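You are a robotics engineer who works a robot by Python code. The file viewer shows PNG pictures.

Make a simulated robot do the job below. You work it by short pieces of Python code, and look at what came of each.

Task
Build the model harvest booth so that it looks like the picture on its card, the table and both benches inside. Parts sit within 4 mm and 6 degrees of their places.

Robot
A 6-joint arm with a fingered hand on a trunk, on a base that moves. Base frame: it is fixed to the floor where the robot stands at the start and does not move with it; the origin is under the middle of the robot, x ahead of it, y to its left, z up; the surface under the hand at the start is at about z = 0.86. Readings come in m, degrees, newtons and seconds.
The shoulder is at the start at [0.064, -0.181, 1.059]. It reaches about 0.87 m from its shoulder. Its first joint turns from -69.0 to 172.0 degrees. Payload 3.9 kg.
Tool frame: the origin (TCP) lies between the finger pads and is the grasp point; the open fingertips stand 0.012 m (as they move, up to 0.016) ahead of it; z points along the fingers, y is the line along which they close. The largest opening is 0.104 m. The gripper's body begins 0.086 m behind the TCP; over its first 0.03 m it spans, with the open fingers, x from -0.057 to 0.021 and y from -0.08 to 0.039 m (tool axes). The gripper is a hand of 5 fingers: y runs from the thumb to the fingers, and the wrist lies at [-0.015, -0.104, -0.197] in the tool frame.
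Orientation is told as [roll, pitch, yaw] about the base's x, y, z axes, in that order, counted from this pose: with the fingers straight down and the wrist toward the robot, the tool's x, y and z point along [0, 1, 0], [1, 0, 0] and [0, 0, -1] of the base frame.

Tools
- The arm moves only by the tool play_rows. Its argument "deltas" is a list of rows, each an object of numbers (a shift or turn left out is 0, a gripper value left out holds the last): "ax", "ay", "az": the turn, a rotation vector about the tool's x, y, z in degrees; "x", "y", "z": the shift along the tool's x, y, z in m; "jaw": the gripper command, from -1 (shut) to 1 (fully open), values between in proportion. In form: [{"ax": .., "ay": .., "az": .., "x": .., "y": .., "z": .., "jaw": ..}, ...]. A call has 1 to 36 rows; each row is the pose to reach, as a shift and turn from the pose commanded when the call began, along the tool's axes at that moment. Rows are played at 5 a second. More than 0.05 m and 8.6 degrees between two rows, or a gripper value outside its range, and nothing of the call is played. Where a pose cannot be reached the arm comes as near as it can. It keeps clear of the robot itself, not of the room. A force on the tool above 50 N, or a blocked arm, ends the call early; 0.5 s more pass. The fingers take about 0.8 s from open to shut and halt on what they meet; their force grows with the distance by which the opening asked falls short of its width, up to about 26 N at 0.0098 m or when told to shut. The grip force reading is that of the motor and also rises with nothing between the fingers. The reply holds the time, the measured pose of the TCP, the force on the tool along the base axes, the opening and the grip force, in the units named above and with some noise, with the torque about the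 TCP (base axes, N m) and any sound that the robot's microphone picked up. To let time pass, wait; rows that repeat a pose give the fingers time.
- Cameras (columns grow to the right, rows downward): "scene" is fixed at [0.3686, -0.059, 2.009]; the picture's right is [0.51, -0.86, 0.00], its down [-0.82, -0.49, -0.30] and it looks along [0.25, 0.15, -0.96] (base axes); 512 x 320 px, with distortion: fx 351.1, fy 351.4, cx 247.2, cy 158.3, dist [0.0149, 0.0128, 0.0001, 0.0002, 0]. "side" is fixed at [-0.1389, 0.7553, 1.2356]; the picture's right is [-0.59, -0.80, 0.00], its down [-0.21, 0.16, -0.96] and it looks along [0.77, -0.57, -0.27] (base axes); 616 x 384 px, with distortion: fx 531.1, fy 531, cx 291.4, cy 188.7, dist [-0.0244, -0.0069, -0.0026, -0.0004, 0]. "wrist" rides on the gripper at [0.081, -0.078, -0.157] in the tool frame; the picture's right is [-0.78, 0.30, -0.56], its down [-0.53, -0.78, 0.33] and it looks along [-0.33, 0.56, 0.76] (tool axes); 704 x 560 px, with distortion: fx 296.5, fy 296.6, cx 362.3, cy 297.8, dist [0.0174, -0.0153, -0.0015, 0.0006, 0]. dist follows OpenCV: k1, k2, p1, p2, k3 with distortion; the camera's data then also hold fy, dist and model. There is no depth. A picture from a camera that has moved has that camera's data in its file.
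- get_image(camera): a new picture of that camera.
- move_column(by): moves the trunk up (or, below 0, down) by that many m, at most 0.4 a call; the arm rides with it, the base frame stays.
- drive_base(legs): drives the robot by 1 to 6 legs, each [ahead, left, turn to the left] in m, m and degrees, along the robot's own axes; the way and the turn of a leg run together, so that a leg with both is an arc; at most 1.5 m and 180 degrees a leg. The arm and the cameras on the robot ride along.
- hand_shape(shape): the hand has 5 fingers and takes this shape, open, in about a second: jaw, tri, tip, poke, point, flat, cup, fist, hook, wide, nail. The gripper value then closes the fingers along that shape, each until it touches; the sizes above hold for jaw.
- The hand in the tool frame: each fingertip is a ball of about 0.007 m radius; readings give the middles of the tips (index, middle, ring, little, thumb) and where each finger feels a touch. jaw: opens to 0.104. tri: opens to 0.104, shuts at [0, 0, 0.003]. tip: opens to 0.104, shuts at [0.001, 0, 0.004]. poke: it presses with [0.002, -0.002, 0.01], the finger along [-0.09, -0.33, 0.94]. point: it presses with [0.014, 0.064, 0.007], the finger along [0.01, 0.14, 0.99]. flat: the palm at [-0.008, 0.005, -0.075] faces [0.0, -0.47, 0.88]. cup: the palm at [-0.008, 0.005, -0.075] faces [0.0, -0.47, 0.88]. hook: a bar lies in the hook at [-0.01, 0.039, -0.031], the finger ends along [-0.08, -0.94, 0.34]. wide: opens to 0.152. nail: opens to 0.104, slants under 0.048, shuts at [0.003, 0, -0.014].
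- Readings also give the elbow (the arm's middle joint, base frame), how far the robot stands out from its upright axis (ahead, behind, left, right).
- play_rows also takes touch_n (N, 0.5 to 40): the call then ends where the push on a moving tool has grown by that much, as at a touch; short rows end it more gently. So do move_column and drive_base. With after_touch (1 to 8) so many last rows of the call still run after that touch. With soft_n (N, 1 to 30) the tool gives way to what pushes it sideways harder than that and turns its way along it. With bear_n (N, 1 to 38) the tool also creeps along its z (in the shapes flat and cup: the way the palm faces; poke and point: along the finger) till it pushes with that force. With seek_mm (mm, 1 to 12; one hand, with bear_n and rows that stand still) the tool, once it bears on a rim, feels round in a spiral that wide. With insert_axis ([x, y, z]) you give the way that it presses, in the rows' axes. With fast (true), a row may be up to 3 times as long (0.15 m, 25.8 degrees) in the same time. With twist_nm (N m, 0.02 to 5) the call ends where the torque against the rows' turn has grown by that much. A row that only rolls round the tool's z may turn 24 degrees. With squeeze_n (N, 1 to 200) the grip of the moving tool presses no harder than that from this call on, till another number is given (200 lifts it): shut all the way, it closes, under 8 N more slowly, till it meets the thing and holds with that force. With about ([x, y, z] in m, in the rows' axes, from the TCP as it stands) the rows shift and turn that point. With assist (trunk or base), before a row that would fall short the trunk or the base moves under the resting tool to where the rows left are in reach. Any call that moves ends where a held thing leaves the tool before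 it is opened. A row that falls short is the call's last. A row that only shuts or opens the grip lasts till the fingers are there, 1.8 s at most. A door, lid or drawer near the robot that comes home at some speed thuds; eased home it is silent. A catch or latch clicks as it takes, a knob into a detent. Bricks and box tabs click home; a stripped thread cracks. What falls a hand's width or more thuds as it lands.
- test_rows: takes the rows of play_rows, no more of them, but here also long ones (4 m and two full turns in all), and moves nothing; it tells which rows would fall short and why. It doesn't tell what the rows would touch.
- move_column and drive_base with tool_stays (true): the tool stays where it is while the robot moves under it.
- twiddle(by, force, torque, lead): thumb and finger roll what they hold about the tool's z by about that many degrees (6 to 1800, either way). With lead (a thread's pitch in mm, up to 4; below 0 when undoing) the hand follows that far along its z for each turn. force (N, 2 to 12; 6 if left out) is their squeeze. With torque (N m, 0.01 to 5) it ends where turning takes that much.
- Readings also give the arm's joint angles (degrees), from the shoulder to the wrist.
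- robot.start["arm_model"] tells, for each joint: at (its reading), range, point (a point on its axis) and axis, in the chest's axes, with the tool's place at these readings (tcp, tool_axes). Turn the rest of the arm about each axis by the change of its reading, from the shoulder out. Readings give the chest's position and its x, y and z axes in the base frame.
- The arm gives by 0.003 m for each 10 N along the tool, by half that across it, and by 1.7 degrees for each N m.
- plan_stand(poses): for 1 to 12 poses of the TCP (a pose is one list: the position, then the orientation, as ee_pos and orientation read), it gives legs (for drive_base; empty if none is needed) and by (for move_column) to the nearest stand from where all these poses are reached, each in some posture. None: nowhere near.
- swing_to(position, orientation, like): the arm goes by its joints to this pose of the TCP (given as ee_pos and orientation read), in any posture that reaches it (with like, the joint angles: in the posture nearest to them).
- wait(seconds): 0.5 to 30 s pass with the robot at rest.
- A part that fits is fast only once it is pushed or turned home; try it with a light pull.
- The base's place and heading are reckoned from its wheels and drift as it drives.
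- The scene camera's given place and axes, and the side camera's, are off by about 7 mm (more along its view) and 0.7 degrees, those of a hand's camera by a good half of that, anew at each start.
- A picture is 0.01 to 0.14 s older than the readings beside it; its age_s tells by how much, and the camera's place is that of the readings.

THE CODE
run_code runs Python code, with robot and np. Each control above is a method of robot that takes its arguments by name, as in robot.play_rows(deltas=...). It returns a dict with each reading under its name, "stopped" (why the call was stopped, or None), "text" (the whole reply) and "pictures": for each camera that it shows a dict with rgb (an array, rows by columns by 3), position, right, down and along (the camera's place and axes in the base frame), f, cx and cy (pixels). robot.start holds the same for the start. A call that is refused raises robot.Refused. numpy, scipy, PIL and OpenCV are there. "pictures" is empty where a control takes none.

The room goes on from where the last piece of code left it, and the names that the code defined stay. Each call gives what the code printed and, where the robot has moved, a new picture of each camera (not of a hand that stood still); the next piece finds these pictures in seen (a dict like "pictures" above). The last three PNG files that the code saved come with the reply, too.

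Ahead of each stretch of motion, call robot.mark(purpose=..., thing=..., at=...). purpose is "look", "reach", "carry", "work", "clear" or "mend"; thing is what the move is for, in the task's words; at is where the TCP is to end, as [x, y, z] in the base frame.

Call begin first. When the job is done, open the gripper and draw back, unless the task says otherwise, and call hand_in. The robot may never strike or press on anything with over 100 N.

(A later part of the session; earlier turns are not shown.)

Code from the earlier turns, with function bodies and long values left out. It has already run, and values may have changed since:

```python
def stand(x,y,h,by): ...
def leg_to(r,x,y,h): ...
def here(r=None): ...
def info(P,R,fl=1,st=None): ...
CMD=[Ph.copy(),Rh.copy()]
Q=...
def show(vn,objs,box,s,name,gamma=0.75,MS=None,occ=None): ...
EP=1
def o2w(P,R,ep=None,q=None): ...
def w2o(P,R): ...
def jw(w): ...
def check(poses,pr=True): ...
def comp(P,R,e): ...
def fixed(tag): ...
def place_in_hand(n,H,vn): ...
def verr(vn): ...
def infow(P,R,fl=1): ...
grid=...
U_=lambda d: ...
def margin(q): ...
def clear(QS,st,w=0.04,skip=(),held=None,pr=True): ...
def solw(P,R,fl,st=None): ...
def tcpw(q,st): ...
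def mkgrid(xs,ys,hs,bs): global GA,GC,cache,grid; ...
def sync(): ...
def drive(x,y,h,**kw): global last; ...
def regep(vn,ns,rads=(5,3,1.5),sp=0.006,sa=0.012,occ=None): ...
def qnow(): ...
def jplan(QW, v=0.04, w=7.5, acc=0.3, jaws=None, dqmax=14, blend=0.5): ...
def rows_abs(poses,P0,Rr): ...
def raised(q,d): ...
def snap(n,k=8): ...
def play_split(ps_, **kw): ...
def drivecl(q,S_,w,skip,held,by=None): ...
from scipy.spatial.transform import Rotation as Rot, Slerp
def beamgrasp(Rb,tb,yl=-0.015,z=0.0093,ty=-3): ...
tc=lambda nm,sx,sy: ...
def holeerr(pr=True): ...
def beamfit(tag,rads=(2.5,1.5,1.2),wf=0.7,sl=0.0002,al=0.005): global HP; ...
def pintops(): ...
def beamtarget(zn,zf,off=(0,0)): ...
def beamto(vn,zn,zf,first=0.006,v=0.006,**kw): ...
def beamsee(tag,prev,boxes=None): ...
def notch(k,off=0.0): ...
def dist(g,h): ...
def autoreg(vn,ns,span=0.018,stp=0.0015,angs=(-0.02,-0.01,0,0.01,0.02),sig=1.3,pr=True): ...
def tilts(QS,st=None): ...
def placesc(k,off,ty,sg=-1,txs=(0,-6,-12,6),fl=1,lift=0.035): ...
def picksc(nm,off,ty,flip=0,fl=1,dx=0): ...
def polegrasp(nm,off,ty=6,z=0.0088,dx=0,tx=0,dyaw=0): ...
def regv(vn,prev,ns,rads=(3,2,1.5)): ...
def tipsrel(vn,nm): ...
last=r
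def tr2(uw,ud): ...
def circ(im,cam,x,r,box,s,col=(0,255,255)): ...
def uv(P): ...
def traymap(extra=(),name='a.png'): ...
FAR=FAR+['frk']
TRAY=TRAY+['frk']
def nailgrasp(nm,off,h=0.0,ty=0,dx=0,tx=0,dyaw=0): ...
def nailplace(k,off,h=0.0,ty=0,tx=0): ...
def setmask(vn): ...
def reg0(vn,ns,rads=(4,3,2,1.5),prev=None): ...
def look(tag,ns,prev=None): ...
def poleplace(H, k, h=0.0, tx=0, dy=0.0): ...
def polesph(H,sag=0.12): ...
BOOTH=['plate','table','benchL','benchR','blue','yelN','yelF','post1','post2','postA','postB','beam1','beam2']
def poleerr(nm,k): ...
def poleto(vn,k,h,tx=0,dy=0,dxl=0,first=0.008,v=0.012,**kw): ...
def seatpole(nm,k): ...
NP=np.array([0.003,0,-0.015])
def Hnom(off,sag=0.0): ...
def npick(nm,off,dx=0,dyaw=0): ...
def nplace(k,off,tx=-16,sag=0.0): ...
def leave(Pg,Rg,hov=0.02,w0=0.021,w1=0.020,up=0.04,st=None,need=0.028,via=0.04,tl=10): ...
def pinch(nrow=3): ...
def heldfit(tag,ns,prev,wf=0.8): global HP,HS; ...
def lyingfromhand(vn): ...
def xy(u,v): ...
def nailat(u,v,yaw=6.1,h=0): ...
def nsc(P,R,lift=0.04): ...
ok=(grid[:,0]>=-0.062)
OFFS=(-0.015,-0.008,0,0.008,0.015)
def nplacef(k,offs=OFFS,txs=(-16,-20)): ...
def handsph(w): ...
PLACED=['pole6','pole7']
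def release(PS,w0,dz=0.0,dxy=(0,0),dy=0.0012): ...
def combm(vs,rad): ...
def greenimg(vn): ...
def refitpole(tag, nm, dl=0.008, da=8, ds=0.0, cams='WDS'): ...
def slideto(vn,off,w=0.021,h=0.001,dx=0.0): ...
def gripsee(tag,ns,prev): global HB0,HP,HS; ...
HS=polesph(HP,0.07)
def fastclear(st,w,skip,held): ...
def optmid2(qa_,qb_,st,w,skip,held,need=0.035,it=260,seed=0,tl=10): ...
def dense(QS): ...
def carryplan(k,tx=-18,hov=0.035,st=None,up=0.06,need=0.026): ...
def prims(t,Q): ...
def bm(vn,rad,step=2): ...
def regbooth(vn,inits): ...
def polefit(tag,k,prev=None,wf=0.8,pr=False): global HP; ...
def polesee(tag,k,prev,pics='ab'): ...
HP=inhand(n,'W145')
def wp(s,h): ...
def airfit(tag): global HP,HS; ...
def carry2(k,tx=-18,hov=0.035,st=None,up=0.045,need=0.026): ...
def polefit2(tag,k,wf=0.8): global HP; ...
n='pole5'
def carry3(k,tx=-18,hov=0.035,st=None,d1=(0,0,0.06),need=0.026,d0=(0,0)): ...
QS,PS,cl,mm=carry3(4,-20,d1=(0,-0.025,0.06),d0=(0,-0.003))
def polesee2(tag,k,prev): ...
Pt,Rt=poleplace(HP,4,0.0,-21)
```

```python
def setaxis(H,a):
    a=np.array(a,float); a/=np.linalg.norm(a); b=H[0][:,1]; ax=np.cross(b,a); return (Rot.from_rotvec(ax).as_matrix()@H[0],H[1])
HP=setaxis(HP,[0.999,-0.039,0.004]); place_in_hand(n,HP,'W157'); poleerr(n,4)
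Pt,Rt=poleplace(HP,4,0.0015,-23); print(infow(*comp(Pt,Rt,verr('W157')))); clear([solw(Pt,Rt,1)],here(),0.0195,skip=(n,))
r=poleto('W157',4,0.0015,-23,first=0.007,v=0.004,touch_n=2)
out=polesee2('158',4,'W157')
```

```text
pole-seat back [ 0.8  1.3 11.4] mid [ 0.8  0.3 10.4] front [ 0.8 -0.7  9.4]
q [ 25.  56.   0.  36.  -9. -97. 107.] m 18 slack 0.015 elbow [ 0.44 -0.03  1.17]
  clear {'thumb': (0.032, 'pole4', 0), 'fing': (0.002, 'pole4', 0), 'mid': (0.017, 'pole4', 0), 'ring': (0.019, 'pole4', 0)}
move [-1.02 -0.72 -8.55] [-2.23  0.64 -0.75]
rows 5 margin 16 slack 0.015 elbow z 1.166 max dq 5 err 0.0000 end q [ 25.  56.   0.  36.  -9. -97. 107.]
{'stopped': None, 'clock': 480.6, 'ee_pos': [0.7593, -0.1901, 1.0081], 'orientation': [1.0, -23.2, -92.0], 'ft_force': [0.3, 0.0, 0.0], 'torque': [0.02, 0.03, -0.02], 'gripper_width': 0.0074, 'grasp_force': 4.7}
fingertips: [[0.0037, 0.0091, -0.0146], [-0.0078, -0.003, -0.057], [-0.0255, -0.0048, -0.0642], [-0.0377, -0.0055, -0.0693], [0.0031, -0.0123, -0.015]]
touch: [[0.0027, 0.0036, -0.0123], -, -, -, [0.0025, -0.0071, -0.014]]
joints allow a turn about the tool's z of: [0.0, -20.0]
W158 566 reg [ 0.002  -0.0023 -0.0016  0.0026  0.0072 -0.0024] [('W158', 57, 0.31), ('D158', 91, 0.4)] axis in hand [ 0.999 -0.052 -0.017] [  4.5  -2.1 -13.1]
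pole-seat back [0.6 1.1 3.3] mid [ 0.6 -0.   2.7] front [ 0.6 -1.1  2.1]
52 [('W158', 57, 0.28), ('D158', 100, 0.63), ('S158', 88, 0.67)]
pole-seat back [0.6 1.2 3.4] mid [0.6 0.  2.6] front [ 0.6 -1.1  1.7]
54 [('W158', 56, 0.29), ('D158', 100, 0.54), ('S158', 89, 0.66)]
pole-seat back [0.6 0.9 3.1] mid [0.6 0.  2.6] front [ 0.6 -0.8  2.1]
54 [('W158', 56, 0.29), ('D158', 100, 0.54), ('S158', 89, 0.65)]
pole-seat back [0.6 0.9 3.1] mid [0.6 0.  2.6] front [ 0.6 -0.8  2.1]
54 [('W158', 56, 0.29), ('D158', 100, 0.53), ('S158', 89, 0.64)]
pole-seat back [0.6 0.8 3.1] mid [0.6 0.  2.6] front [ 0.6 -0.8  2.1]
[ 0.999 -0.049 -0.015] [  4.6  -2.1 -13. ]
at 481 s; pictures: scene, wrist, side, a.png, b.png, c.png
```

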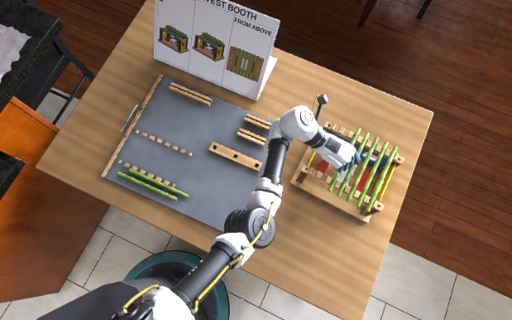

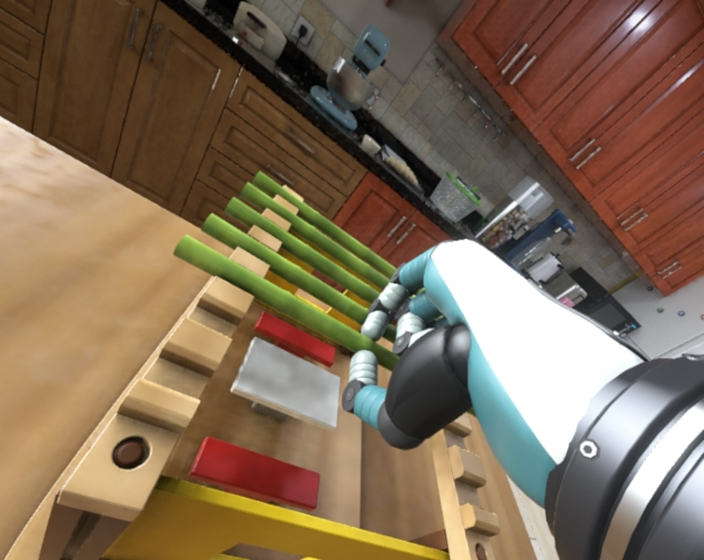

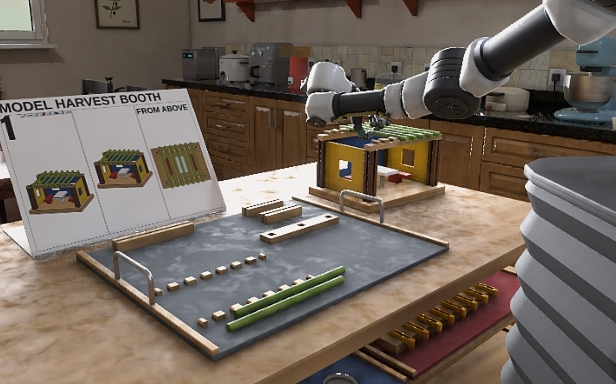

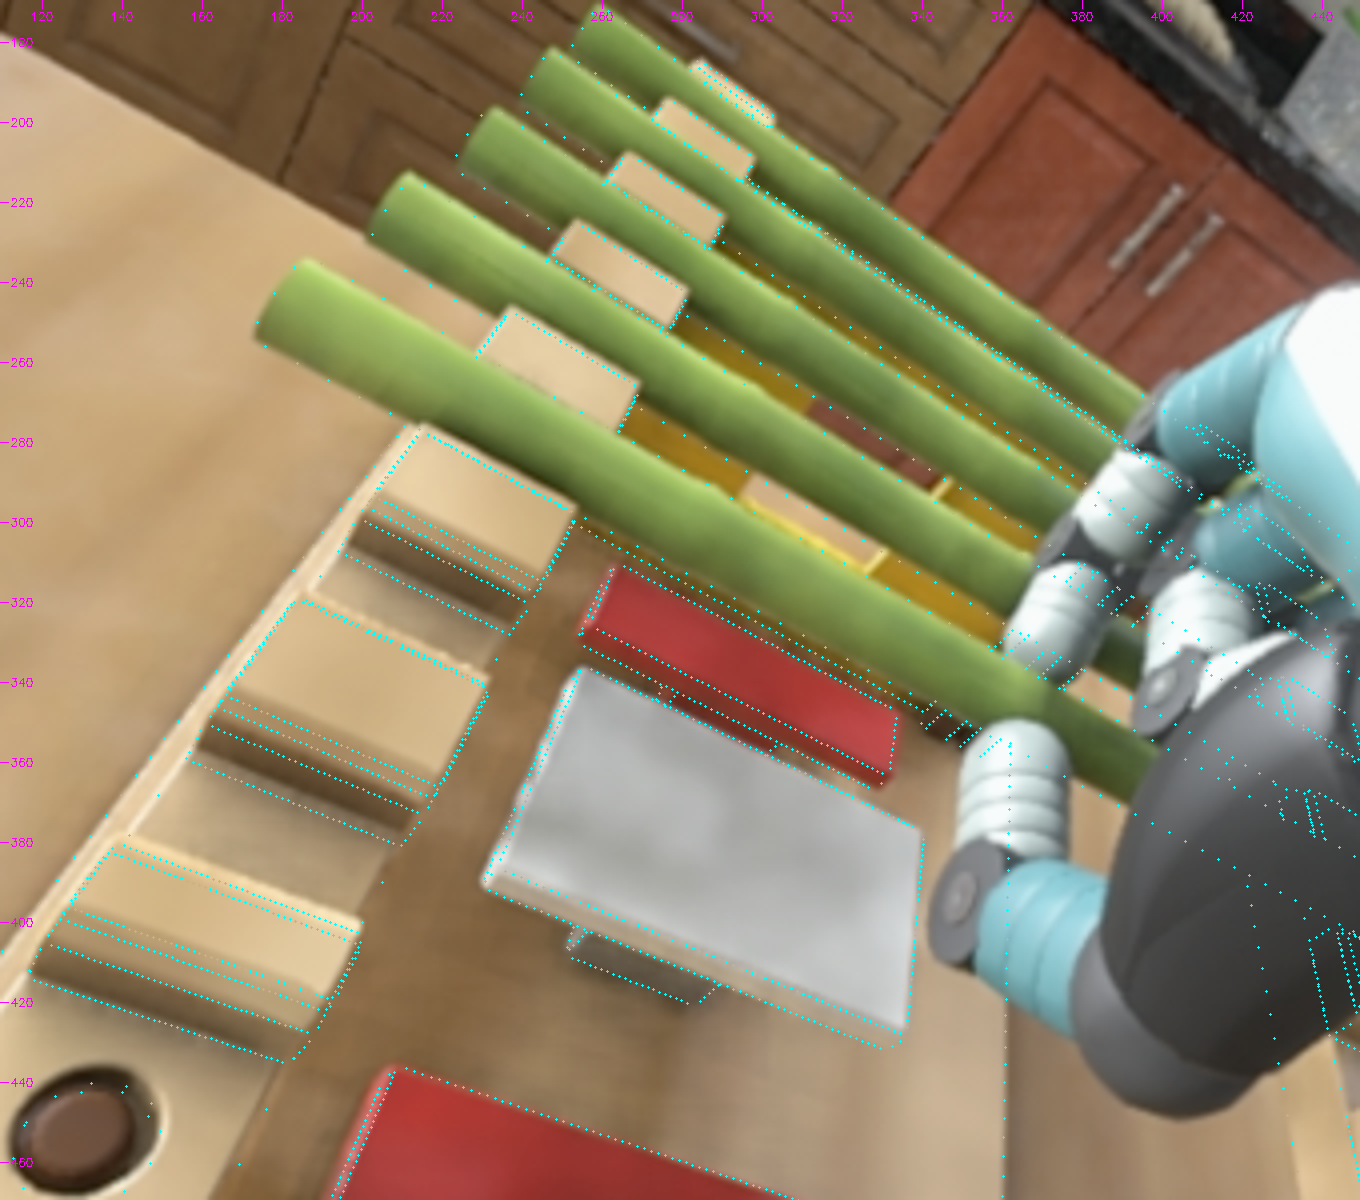

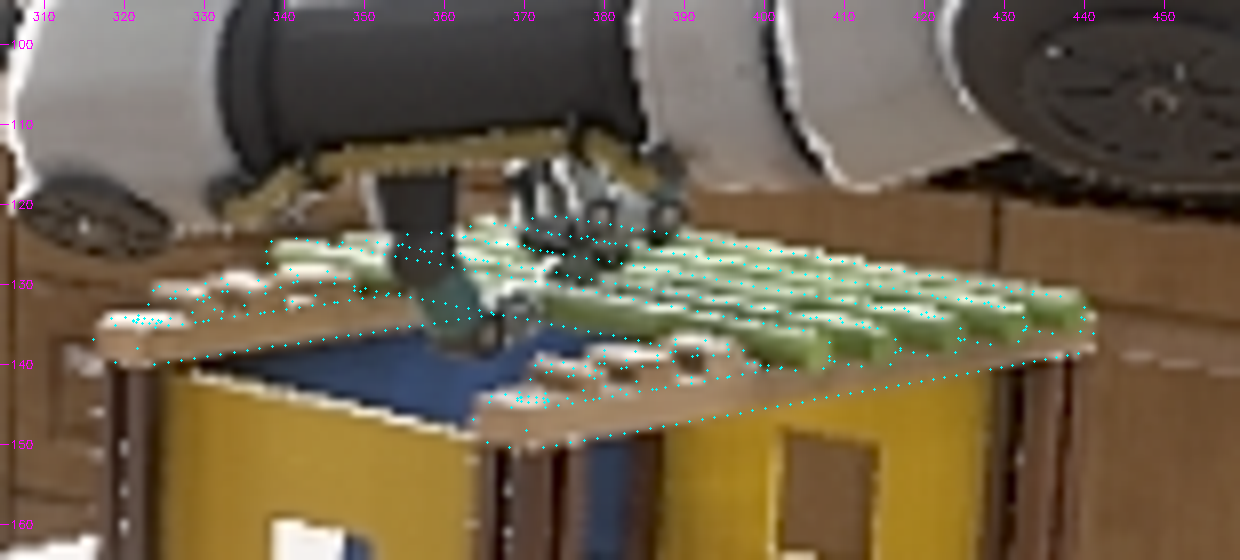

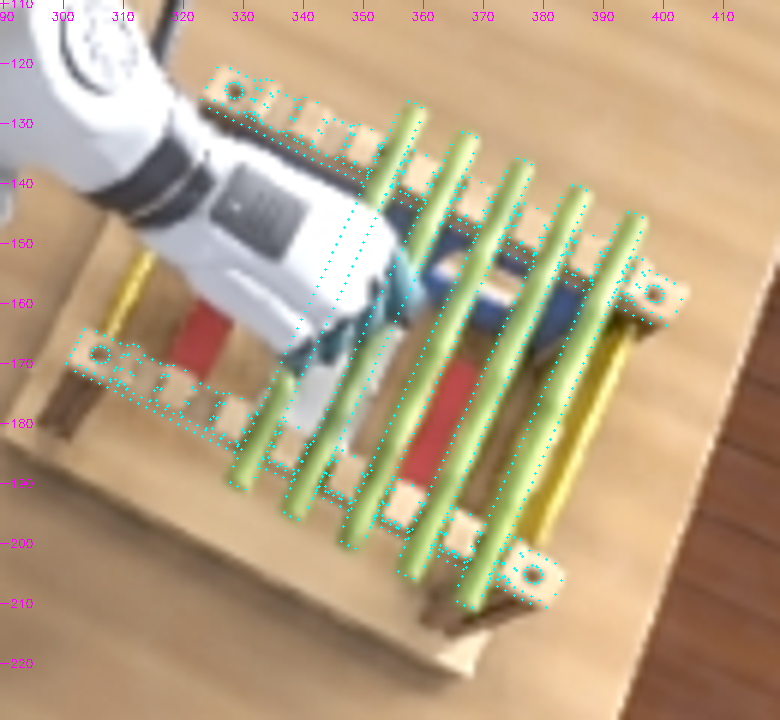

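```python
seatpole('pole5',4); PLACED.append('pole5'); TRAY.remove('pole5'); FAR.remove('pole5')
print(len(grid),grid.min(0),grid.max(0),ok.sum(),OFFS)
for nm,off in (('pole2',-0.099),('pole1',-0.006)):
    Pg,Rg=nailgrasp(nm,off); print(nm,infow(Pg,Rg),infow(Pg+U_(0.03),Rg))
for k_ in (5,6):
    for off in (-0.012,-0.004,0.004):
        print(k_,off,infow(*poleplace(Hnom(off),k_,0,-20)),'|',infow(*poleplace(Hnom(off),k_,0.035,-20)))
```

```text
7774 [-0.047  0.06  44.     0.25 ] [ 0.0334  0.28   69.      0.25  ] 7774 (-0.015, -0.008, 0, 0.008, 0.015)
pole2 q [-18.   9.   0. 118. -21. -78.  55.] m 3 slack 0.260 elbow [ 0.15 -0.05  1.  ] q [-17.  10.   0. 123. -20. -84.  53.] m 5 slack 0.282 elbow [ 0.16 -0.05  1.  ]
pole1 q [ -3. -13.   0. 104. -41. -76.  48.] m -14 slack 0.201 elbow [0.1  0.09 1.  ] q [ -1. -14.   0. 109. -41. -80.  44.] m -14 slack 0.218 elbow [0.1 0.1 1. ]
5 -0.012 q [  18.   57.    0.   48.   -1. -103.  107.] m 12 slack 0.033 elbow [ 0.43 -0.05  1.16] | q [  16.   60.    0.   53.    3. -107.  106.] m 7 slack 0.043 elbow [ 0.43 -0.06  1.17]
5 -0.004 q [  24.   55.    0.   42.   -5. -100.  105.] m 15 slack 0.023 elbow [ 0.43 -0.03  1.16] | q [  22.   59.    0.   48.   -2. -105.  104.] m 10 slack 0.033 elbow [ 0.44 -0.05  1.17]
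5 0.004 q [ 30.  54.   0.  35. -10. -96. 104.] m 18 slack 0.014 elbow [ 0.44 -0.01  1.17] | q [  27.   57.    0.   42.   -7. -101.  102.] m 13 slack 0.023 elbow [ 0.44 -0.03  1.18]
6 -0.012 q [  23.   53.    0.   47.   -6. -105.  106.] m 10 slack 0.032 elbow [ 0.43 -0.03  1.15] | q [  22.   57.    0.   53.   -3. -109.  105.] m 5 slack 0.042 elbow [ 0.43 -0.04  1.16]
6 -0.004 q [  27.   52.    0.   42.  -10. -102.  105.] m 13 slack 0.023 elbow [ 0.43 -0.01  1.16] | q [  26.   55.    0.   47.   -8. -107.  103.] m 8 slack 0.032 elbow [ 0.44 -0.02  1.17]
6 0.004 q [ 33.  51.   0.  35. -14. -98. 104.] m 16 slack 0.014 elbow [0.44 0.01 1.16] | q [  31.   54.    0.   42.  -12. -103.  101.] m 11 slack 0.023 elbow [ 0.44 -0.01  1.17]
at 481 s; pictures: none, as the robot has not moved
```

```python
print([j['range'] for j in robot.start['arm_model']['joints']] if 'joints' in robot.start['arm_model'] else robot.start['arm_model'])
for nm,off in (('pole2',-0.099),('pole1',-0.099)):
    for dyaw in (-10,0,10,20):
        Pg,Rg=nailgrasp(nm,off,dyaw=dyaw); print(nm,dyaw,infow(Pg,Rg))
print(robot.test_rows(deltas=rows_abs([(*w2o(nailgrasp('pole2',-0.099)[0]+U_(0.1),nailgrasp('pole2',-0.099)[1]),None),(*w2o(*nailgrasp('pole2',-0.099)),None)],*CMD))['text'])
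```

```text
{'at': [18.46, 145.14, 0.0, 124.27, 121.08, -35.2, 34.03], 'range': [[-66.0, 170.0], [-23.0, 147.0], [0.0, 0.0], [2.0, 144.0], [-164.0, 164.0], [-115.0, 115.0], [-172.0, 172.0]], 'point': [[0.0382, -0.1083, 0.0011], [0.0381, -0.178, 0.0014], [0.0122, -0.2345, 0.0788], [-0.02, -0.3664, 0.2689], [0.0797, -0.3493, 0.2764], [0.2941, -0.3343, 0.2664], [0.3357, -0.3345, 0.2304]], 'axis': [[-0.0006, -1.0, 0.003], [-0.9481, -0.0004, -0.318], [0.0, 0.0, 0.0], [-0.1812, 0.8223, 0.5394], [0.9306, 0.3207, -0.1763], [0.3659, -0.827, 0.4268], [0.7553, -0.004, -0.6553]], 'slides': [False, False, False, False, False, False, False], 'tcp': [0.4375, -0.3202, 0.0952], 'tool_axes': [[0.0011, 1.0, -0.0049], [0.9779, 0.0, 0.2089], [0.2089, -0.005, -0.9779]]}
pole2 -10 q [-15.   6.   0. 116. -27. -83.  62.] m 1 slack 0.249 elbow [ 0.15 -0.02  1.  ]
pole2 0 q [-18.   9.   0. 118. -21. -78.  55.] m 3 slack 0.260 elbow [ 0.15 -0.05  1.  ]
pole2 10 q [-21.  13.   0. 120. -15. -74.  49.] m 7 slack 0.269 elbow [ 0.17 -0.07  1.01]
pole2 20 q [-23.  19.   0. 122.  -7. -69.  43.] m 12 slack 0.276 elbow [ 0.18 -0.1   1.02]
pole1 -10 q [-13.  -4.   0. 115. -35. -81.  58.] m -7 slack 0.243 elbow [0.11 0.02 1.  ]
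pole1 0 q [-16.  -1.   0. 117. -29. -77.  50.] m -5 slack 0.255 elbow [ 0.11 -0.    1.  ]
pole1 10 q [-18.   2.   0. 120. -22. -74.  43.] m -2 slack 0.266 elbow [ 0.12 -0.03  1.  ]
pole1 20 q [-20.   7.   0. 122. -15. -71.  36.] m 1 slack 0.275 elbow [ 0.14 -0.05  1.  ]
would fall short: row 1, 2 (row 1: the arm can't take that pose from this posture; short by 0.416 m and 83.0 degrees; another posture of the arm reaches the last pose; with assist the robot looks for a place from which the rows are in reach)
fingertips at the last pose, as now bent (base frame): [[0.465, 0.207, 0.874], [0.454, 0.194, 0.917], [0.454, 0.177, 0.924], [0.454, 0.165, 0.929], [0.443, 0.205, 0.875]]
at 481 s; pictures: scene, wrist, side
```

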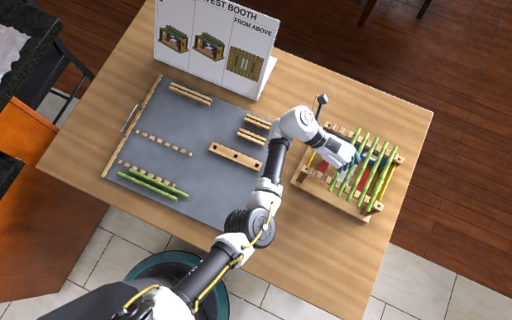

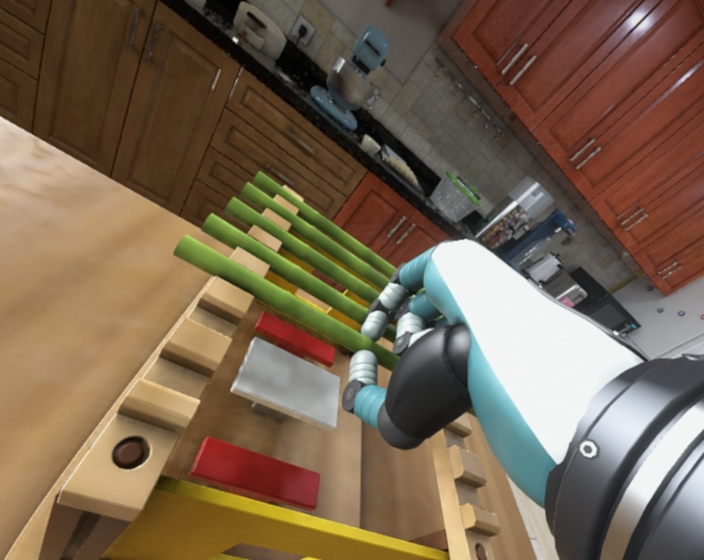

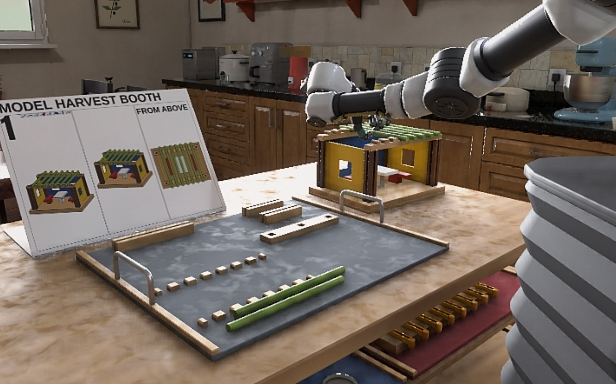

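```python
import time; t0=time.time()
mkgrid(np.arange(0,0.091,0.01),np.arange(0.08,0.301,0.02),np.arange(44,80,2.0),[0.19,0.22,0.25,0.28]); ok=grid[:,0]>=-0.062; print(len(grid),ok.sum())
A2=npick('pole2',-0.099); A1=npick('pole1',-0.006); A1e=npick('pole1',-0.099); A1e10=npick('pole1',-0.099,dyaw=8)
P5,o5=nplacef(5,(-0.016,-0.008,0),(-20,)); P6,o6=nplacef(6,(-0.016,-0.008,0),(-17,))
for nm_,S_ in (('all centre',np.min([A2,A1,P5,P6],0)),('all ends',np.min([A2,A1e,P5,P6],0)),('ends yawed',np.min([A2,A1e10,P5,P6],0)),('picks',np.min([A2,A1],0)),('places',np.min([P5,P6],0))):
    print(nm_)
    for i in np.argsort(-S_)[:4]: print('  ',grid[i].round(3),np.round([A2[i],A1[i],A1e[i],A1e10[i],P5[i],P6[i]],1),o5[i],o6[i])
print(time.time()-t0)
```

```text
8640 7632
all centre
   [-0.058  0.08  68.     0.22 ] [16.1  7.  15.7 15.8  7.3  8.3] -0.016 -0.016
   [-0.048  0.08  72.     0.25 ] [18.3  7.7 15.4 18.   6.3  8.6] -0.008 -0.008
   [-0.048  0.08  74.     0.28 ] [22.8  8.5 14.8 16.9  6.3  7. ] -0.016 -0.016
   [-0.05  0.1  68.    0.22] [12.3  6.  14.3 12.3  8.   9.6] -0.008 -0.008
all ends
   [-0.034  0.14  64.     0.25 ] [15.5 -0.5  9.7 12.6 10.6 11.4] -0.016 -0.016
   [-0.036  0.16  60.     0.22 ] [ 9.7 -2.5 10.8  9.  11.7  9.5] -0.016 -0.016
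   [ 0.005  0.26  56.     0.28 ] [13.9 -6.4  9.7 12.1  9.4 12.4] -0.016 -0.016
   [-0.044  0.14  62.     0.22 ] [11.4  0.3 12.4 10.8  9.4  9.6] -0.016 -0.016
ends yawed
   [ 0.015  0.26  56.     0.28 ] [13.  -9.1  7.4 11.3 10.9 11. ] -0.008 -0.008
   [-0.034  0.14  64.     0.25 ] [15.5 -0.5  9.7 12.6 10.6 11.4] -0.016 -0.016
   [-0.032  0.12  66.     0.25 ] [16.2  0.1  9.  11.7 10.5 10.9] -0.008 -0.008
   [ 0.007  0.24  58.     0.28 ] [13.8 -7.3  7.1 11.  10.7 10.4] -0.008 -0.008
picks
   [-0.058  0.08  78.     0.28 ] [ 21.8  13.7  20.9  21.4 -99.  -99. ] -0.016 -0.016
   [-0.06  0.1  76.    0.28] [ 21.2  13.   21.   20.6 -99.  -99. ] -0.016 -0.016
   [-0.048  0.08  78.     0.28 ] [ 20.9  11.9  18.7  20.6 -99.  -99. ] -0.016 -0.016
   [-0.058  0.08  76.     0.28 ] [ 23.1  11.8  18.9  21.  -99.    2.6] -0.016 -0.016
places
   [ 0.017  0.24  54.     0.28 ] [ 12.6 -13.7   0.8   4.4  15.7  15.5] -0.016 -0.008
   [ 0.013  0.28  48.     0.22 ] [-99.  -15.1   1.3 -99.   16.2  15.2] -0.016 -0.008
   [ 0.011  0.3   46.     0.19 ] [-99.  -13.  -99.  -99.   15.7  15.1] -0.016 -0.008
   [ 0.009  0.22  56.     0.28 ] [ 12.2 -11.7   0.9   4.3  15.1  14.7] -0.016 -0.008
3.5788469314575195
at 481 s; pictures: none, as the robot has not moved
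```

```python
mkgrid(np.arange(0.05,0.101,0.005),np.arange(0.03,0.141,0.01),np.arange(64,80,1.0),[0.25]); ok=grid[:,0]>=-0.060; print(len(grid),ok.sum())
A2=npick('pole2',-0.099); A1=npick('pole1',-0.006)
Pf,Rf=nailat(0.52,0.13,6); AF=nsc(Pf,Rf)
P5,o5=nplacef(5,(-0.012,-0.008,-0.004,0),(-20,)); P6=nplace(6,-0.006,-17)
S_=np.min([A2,A1,P5,P6,AF],0)
for i in np.argsort(-S_)[:8]: print('  ',grid[i].round(3),np.round([A2[i],A1[i],AF[i],P5[i],P6[i]],1),o5[i])
i=np.argmax(S_); st=stand(*grid[i])
for lab,(P_,R_) in (('p2 end',nailgrasp('pole2',-0.099)),('p1 mid',nailgrasp('pole1',-0.006)),('free',(Pf,Rf)),('n5',poleplace(Hnom(o5[i]),5,0,-20)),('n5 hov',poleplace(Hnom(o5[i]),5,0.035,-20)),('n6',poleplace(Hnom(-0.006),6,0,-17)),('n6 hov',poleplace(Hnom(-0.006),6,0.035,-17))):
    print(lab,info(*w2o(P_,R_),1,st))
print({k_:v for k_,v in last.items() if 'stand' in k_ or 'out' in k_})
```

```text
2112 1680
   [-0.045  0.04  74.     0.25 ] [21.4  8.3 23.4  7.8  9.6] -0.004
   [-0.044  0.03  74.     0.25 ] [20.5  8.1 25.   7.7  7.8] -0.004
   [-0.045  0.04  73.     0.25 ] [20.5  7.5 24.6  9.   8.1] -0.008
   [-0.039  0.03  74.     0.25 ] [19.4  7.2 24.4  8.6  7.3] 0.0
   [-0.044  0.03  73.     0.25 ] [19.2  7.3 25.8  9.2  7. ] -0.008
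   [-0.047  0.06  72.     0.25 ] [20.9  7.1 19.2  7.6  7. ] -0.008
   [-0.046  0.05  72.     0.25 ] [20.5  6.8 24.3  7.7  6.9] -0.008
   [-0.041  0.05  73.     0.25 ] [20.7  6.7 22.9  6.8  7. ] 0.0
p2 end q [-19.  27.   0. 113. -11. -85.  81.] m 21 slack 0.238 elbow [ 0.26 -0.12  1.04]
p1 mid q [  3.   7.   0.  97. -27. -86.  68.] m 8 slack 0.172 elbow [0.19 0.03 1.  ]
free q [-29.  45.   0. 113.   2. -77.  94.] m 31 slack 0.235 elbow [ 0.34 -0.16  1.11]
n5 q [  4.  67.   0.  37.  21. -99. 116.] m 15 slack 0.016 elbow [ 0.44 -0.06  1.2 ]
n5 hov q [ -18.   78.    0.   50.   45. -102.  124.] m 13 slack 0.036 elbow [ 0.45 -0.09  1.25]
n6 q [   5.   67.    0.   40.   23. -102.  117.] m 12 slack 0.021 elbow [ 0.44 -0.05  1.2 ]
n6 hov q [ -10.   76.    0.   51.   41. -105.  124.] m 9 slack 0.038 elbow [ 0.45 -0.08  1.24]
{"joints allow a turn about the tool's z of": [0.0, -20.0], 'stands out': [0.366, 0.326, 0.296, 0.842]}
at 481 s; pictures: none, as the robot has not moved
```

```python
st=stand(-0.046,0.06,72,0.25)
for off in (-0.018,-0.014,-0.010,-0.006,-0.004,-0.002,0.002):
    for dx in (0,-0.002):
        Pg,Rg=nailgrasp('pole1',off,dx=dx); q=solw(Pg,Rg,1,st)
        print(off,dx,round(margin(q),1),{k_:v[:2] for k_,v in clear([q],st,0.019,skip=('tray','tabletop','pole1','pole2'),pr=False).items() if v[0]<0.015})
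print([(a,np.round(x,4),r_) for a,x,r_ in handsph(0.019) if x[2]>-0.04])
Pg,Rg=nailgrasp('pole2',-0.099); q=solw(Pg,Rg,1,st); print(uv(Pg+Rg@NP),{k_:v[:2] for k_,v in clear([q],st,0.020,skip=('tray','tabletop','pole2'),pr=False).items() if v[0]<0.03})
```

```text
-0.018 0 7.3 {'fing': (-0.002, 'combB'), 'mid': (0.01, 'combB'), 'ring': (0.012, 'combB')}
-0.018 -0.002 6.9 {'fing': (-0.001, 'combB'), 'mid': (0.01, 'combB'), 'ring': (0.013, 'combB')}
-0.014 0 7.2 {'fing': (-0.002, 'combB'), 'mid': (0.009, 'combB'), 'ring': (0.012, 'combB')}
-0.014 -0.002 6.8 {'fing': (-0.001, 'combB'), 'mid': (0.009, 'combB'), 'ring': (0.013, 'combB')}
-0.01 0 7.1 {'fing': (-0.002, 'combB'), 'mid': (0.008, 'combB'), 'ring': (0.012, 'combB')}
-0.01 -0.002 6.7 {'fing': (-0.0, 'combB'), 'mid': (0.009, 'combB'), 'ring': (0.013, 'combB')}
-0.006 0 7.0 {'fing': (0.001, 'combB'), 'mid': (0.008, 'combB'), 'ring': (0.012, 'combB')}
-0.006 -0.002 6.6 {'fing': (0.002, 'combB'), 'mid': (0.009, 'combB'), 'ring': (0.013, 'combB')}
-0.004 0 6.9 {'fing': (0.002, 'combB'), 'mid': (0.008, 'combB'), 'ring': (0.013, 'combB')}
-0.004 -0.002 6.5 {'fing': (0.003, 'combB'), 'mid': (0.009, 'combB'), 'ring': (0.013, 'combB')}
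-0.002 0 6.9 {'fing': (0.001, 'combB'), 'mid': (0.008, 'combB'), 'ring': (0.013, 'combB')}
-0.002 -0.002 6.5 {'fing': (0.002, 'combB'), 'mid': (0.009, 'combB'), 'ring': (0.014, 'combB')}
0.002 0 6.8 {'fing': (-0.002, 'combB'), 'mid': (0.008, 'combB'), 'ring': (0.013, 'combB')}
0.002 -0.002 6.4 {'fing': (-0.0, 'combB'), 'mid': (0.009, 'combB'), 'ring': (0.013, 'combB')}
[('thumb', array([ 0.002 , -0.0173, -0.0155]), 0.0075), ('thumb', array([ 0.001 , -0.0285, -0.0177]), 0.0085), ('thumb', array([ 0.    , -0.0402, -0.0198]), 0.0095), ('thumb', array([-0.001 , -0.0415, -0.036 ]), 0.0095), ('fing', array([ 0.0025,  0.0164, -0.0143]), 0.007), ('fing', array([ 0.0025,  0.0221, -0.0175]), 0.0073), ('fing', array([ 0.003 ,  0.0279, -0.0205]), 0.008), ('fing', array([ 0.0035,  0.0345, -0.031 ]), 0.008), ('mid', array([-0.009 ,  0.0005, -0.0343]), 0.0078), ('mid', array([-0.011,  0.014, -0.034]), 0.0085), ('mid', array([-0.0125,  0.029 , -0.0335]), 0.0098), ('ring', array([-0.03  ,  0.026 , -0.0365]), 0.0095)]
[0.4729 0.1715 0.8753] {'thumb': (0.012, 'pole1')}
at 481 s; pictures: none, as the robot has not moved
```

```python
S_=(-0.047,0.06,72.3); st=stand(*S_,0.25)
for lab,(P_,R_) in (('p2 end',nailgrasp('pole2',-0.099)),('p1 mid',nailgrasp('pole1',-0.004,dx=-0.0015)),('n5',poleplace(Hnom(-0.006),5,0,-21)),('n5 hov',poleplace(Hnom(-0.006),5,0.03,-21)),('n6',poleplace(Hnom(-0.004),6,0,-17)),('n6 hov',poleplace(Hnom(-0.004),6,0.03,-17))):
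    print(lab,info(*w2o(P_,R_),1,st))
Pg,Rg=nailgrasp('pole2',-0.099)
qv=solw(Pg+U_(0.065),Rg,1,st); print(qv.round(0),tcpw(qv,here())[0]); drivecl(qv,S_,0.0195,(),None)
q0=qnow(); q1=raised(q0,U_(0.035)); print(q1.round(0))
mid=optmid2(q1,qv,here(),0.0195,(),None,need=0.028,tl=10)
W_=[q0,q1]+mid[2::2]
QS,PS=jplan(W_,v=0.045,w=7.5,acc=0.3,jaws=[jw(0.0195)]*len(W_)); cl=clear(QS[3:],here(),0.0195); mm=check(PS); print(tilts(QS))
print(leg_to(last,*S_))
```

```text
p2 end q [-21.  28.   0. 115. -10. -84.  81.] m 22 slack 0.244 elbow [ 0.26 -0.12  1.04]
p1 mid q [  1.   7.   0.  99. -27. -86.  67.] m 7 slack 0.179 elbow [0.18 0.03 1.  ]
n5 q [ 10.  65.   0.  31.  13. -97. 113.] m 18 slack 0.010 elbow [ 0.43 -0.03  1.19]
n5 hov q [  -3.   71.    0.   43.   28. -102.  117.] m 12 slack 0.025 elbow [ 0.44 -0.07  1.22]
n6 q [ 15.  64.   0.  32.  13. -99. 112.] m 16 slack 0.011 elbow [ 0.43 -0.02  1.19]
n6 hov q [   5.   70.    0.   42.   24. -104.  115.] m 11 slack 0.024 elbow [ 0.44 -0.05  1.22]
[-23.  39.   0. 126.  -1. -94.  86.] [0.515  0.1489 0.9207]
  drive {}
[  22.   59.    0.   43.   -5. -102.  105.]
  mid [ 0.486  0.033  7.604  8.033 23.211]
  clear {'thumb': (0.037, 'yelN', 0), 'fing': (0.035, 'yelN', 1), 'ring': (0.032, 'beam2', 2)}
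rows 15 margin 8 slack 0.019 elbow z 1.075 max dq 10 err 0.0000 end q [-23.  39.   0. 126.  -1. -94.  86.]
[23. 23. 21. 20. 19. 18. 17. 16. 14. 12.  9.  6.  3.  1.  0.]
[-0.0911084541067195, 0.0027454037382454817, 17.099999999999994]
at 481 s; pictures: none, as the robot has not moved
```

```python
robot.mark(purpose='clear',thing='green pole in fifth notch',at=list(map(float,PS[-1][0])))
r=release(PS,0.0195,dz=0.0012)
n='pole2'
look('159',[x for x in TRAY],'W146')
show('W159',TRAY,(0,60,560,520),2,'a.png')
show('D159',['beam1','beam2']+PLACED,(305,95,460,165),8,'b.png')
show('S159',['beam1','beam2']+PLACED,(290,110,420,230),8,'c.png')
```

```text
None 0.021 None [0.3, -1.1, 0.5]
{'stopped': None, 'clock': 486.7, 'ee_pos': [0.5189, 0.1314, 0.9201], 'orientation': [0.1, 0.5, -12.3], 'ft_force': [-0.3, -0.9, 0.2], 'torque': [0.02, 0.0, 0.0], 'gripper_width': 0.021, 'grasp_force': 0.0}
fingertips: [[0.0032, 0.0179, -0.0139], [-0.0086, -0.0042, -0.0462], [-0.0244, -0.0065, -0.056], [-0.037, -0.0084, -0.0618], [0.0019, -0.0175, -0.0148]]
joints allow a turn about the tool's z of: [30.0, -10.0]
W159 reg [ 0.     -0.0011  0.0006 -0.0016 -0.0015 -0.0001] 1085 0.26
at 487 s; pictures: scene, wrist, side, a.png, b.png, c.png
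```

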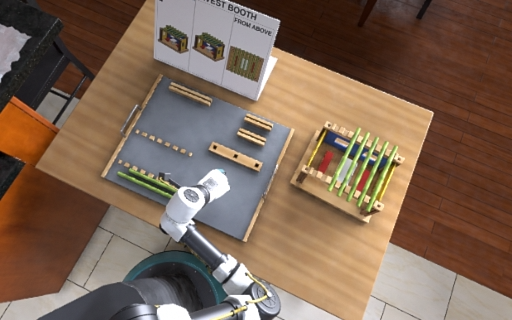

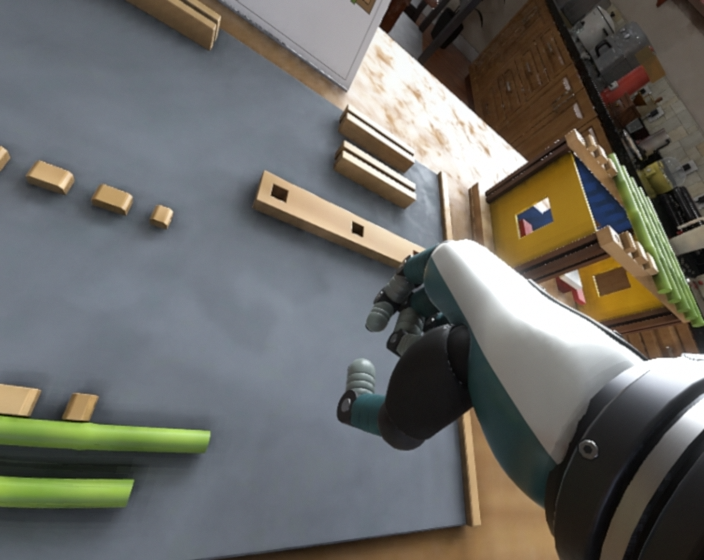

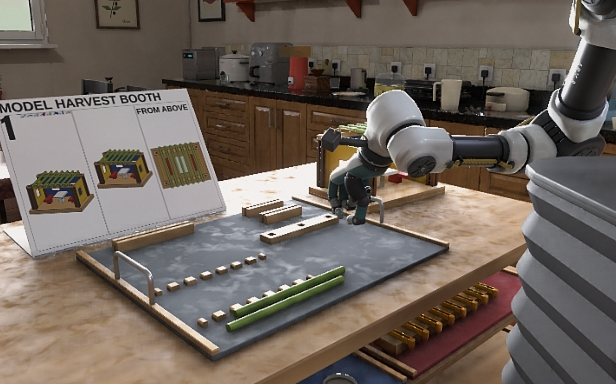

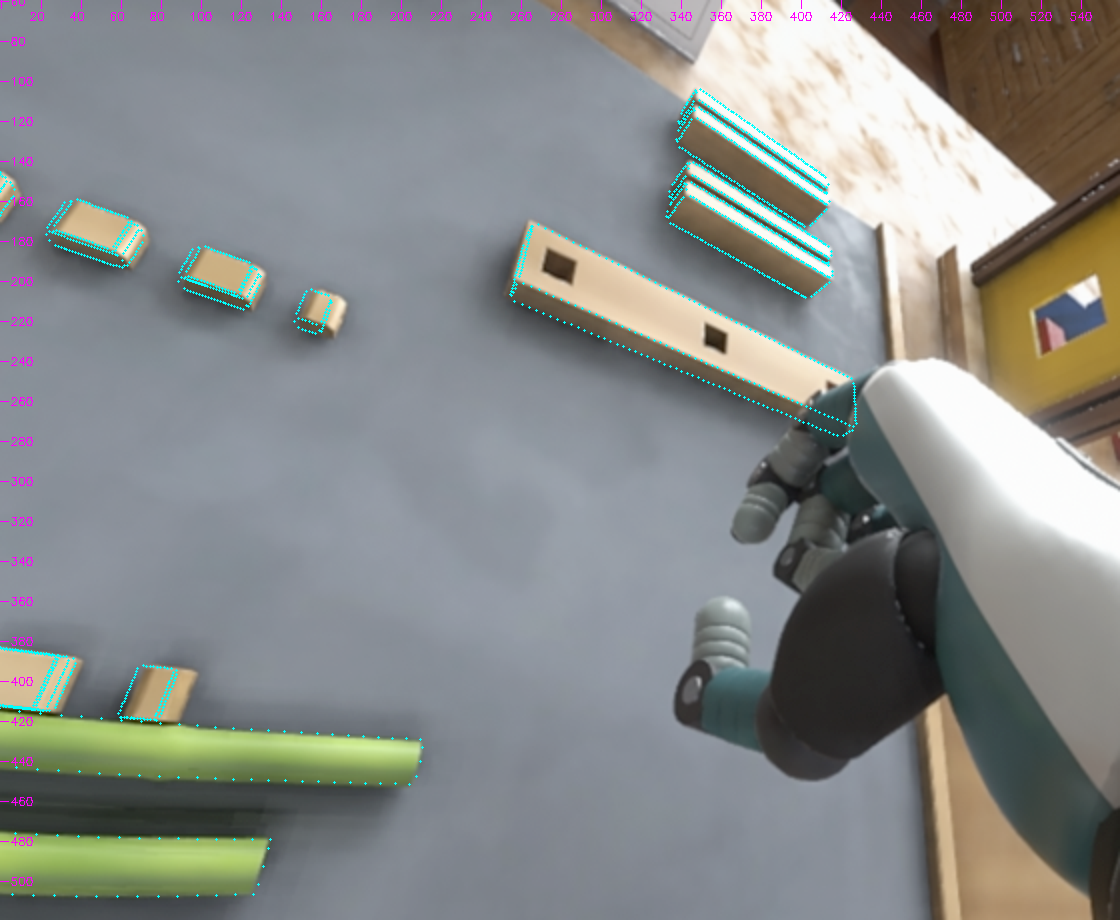

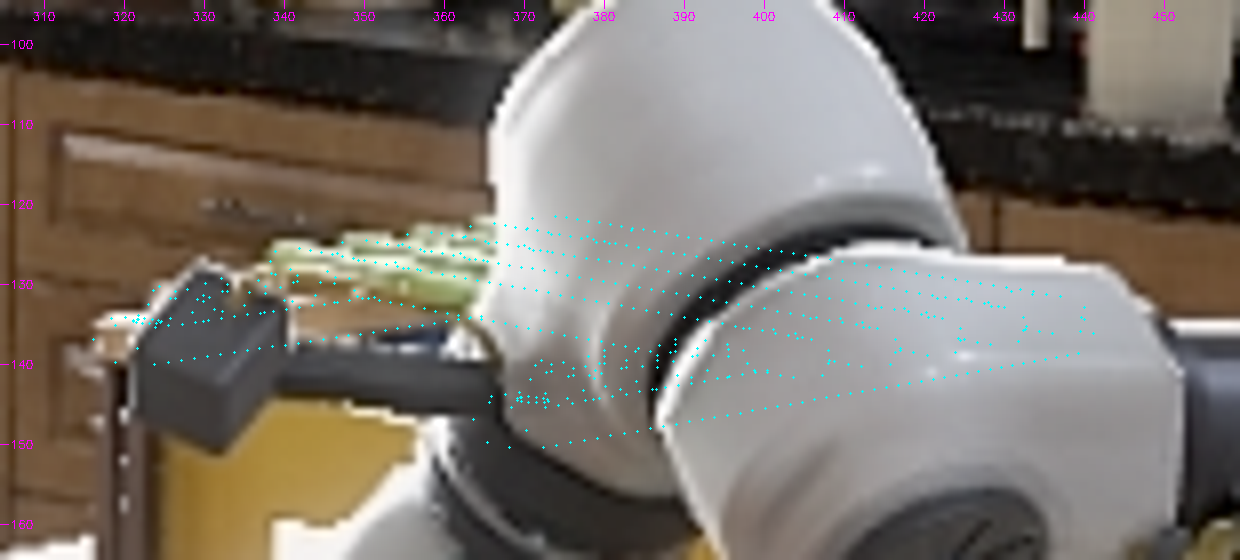

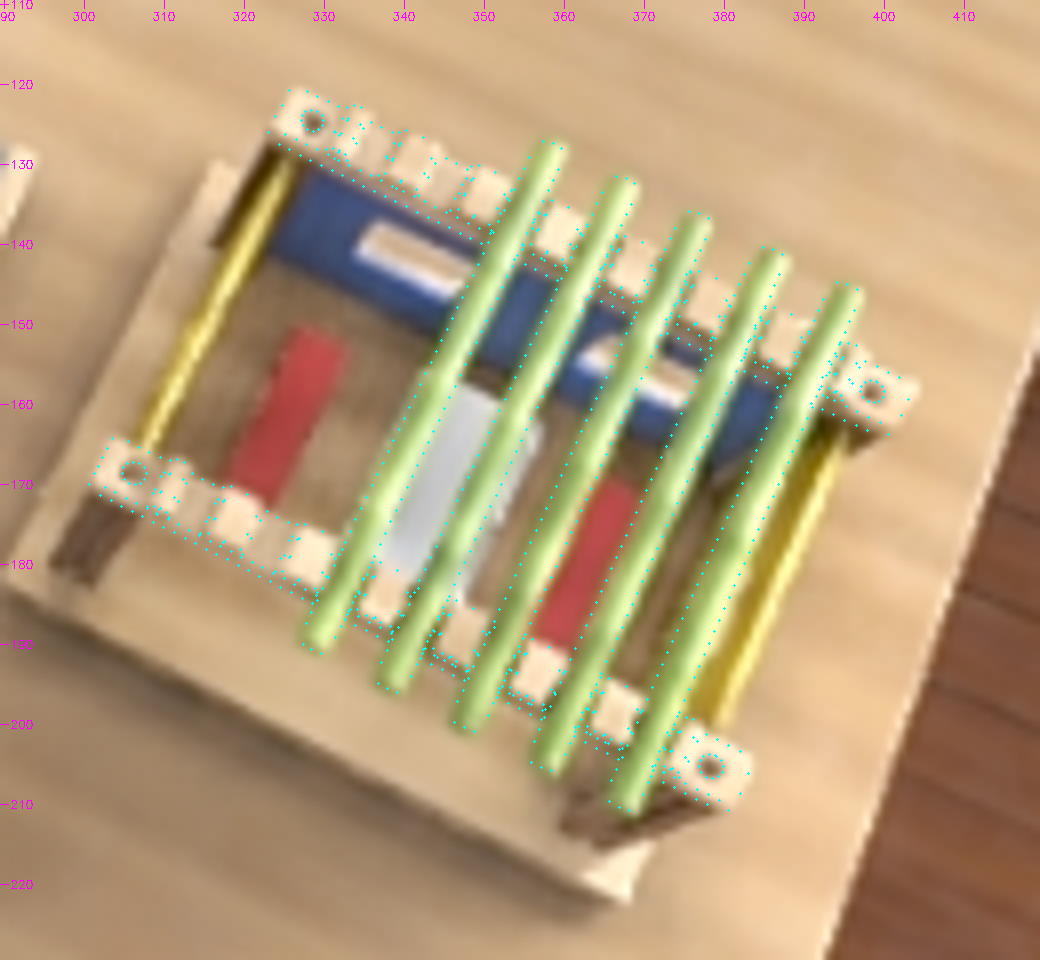

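```python
robot.mark(purpose='reach',thing='sixth green pole, at the tray front',at=list(map(float,w2o(Pg+U_(0.065),Rg)[0])))
r=drive(*S_); sync(); snap('W160'); fixed('160'); setmask('W160')
for i in range(6): Q['W160:%d'%i]=0.
autoreg('W160',TRAY); M_=regep('W160',TRAY,rads=(3,2,1.5)); tipsrel('W160','pole2')
show('W160',TRAY,(0,60,560,520),2,'a.png'); print(EP,qnow().round(0))
```

```text
drive None [-0.0459, 0.0574, 72.2] [0.4562, 0.2085, 0.92] [-0.1, 0.5, 4.7]
autoreg 984 [10.8972 -0.0015  0.      0.01  ] next [ 9.0257 -0.003   0.006  -0.01  ]
W160 epoch 13 [0.     0.0235 0.0258] reg [-0.     -0.      0.0002 -0.0024  0.0009 -0.    ] 983 0.27
[[17.0, -91.2, 66.8], [-4.8, -103.1, 99.3], [-18.4, -92.6, 68.0]]
13 [-24.  41.   0. 126.   0. -94.  88.]
at 488 s; pictures: scene, wrist, side, a.png
```

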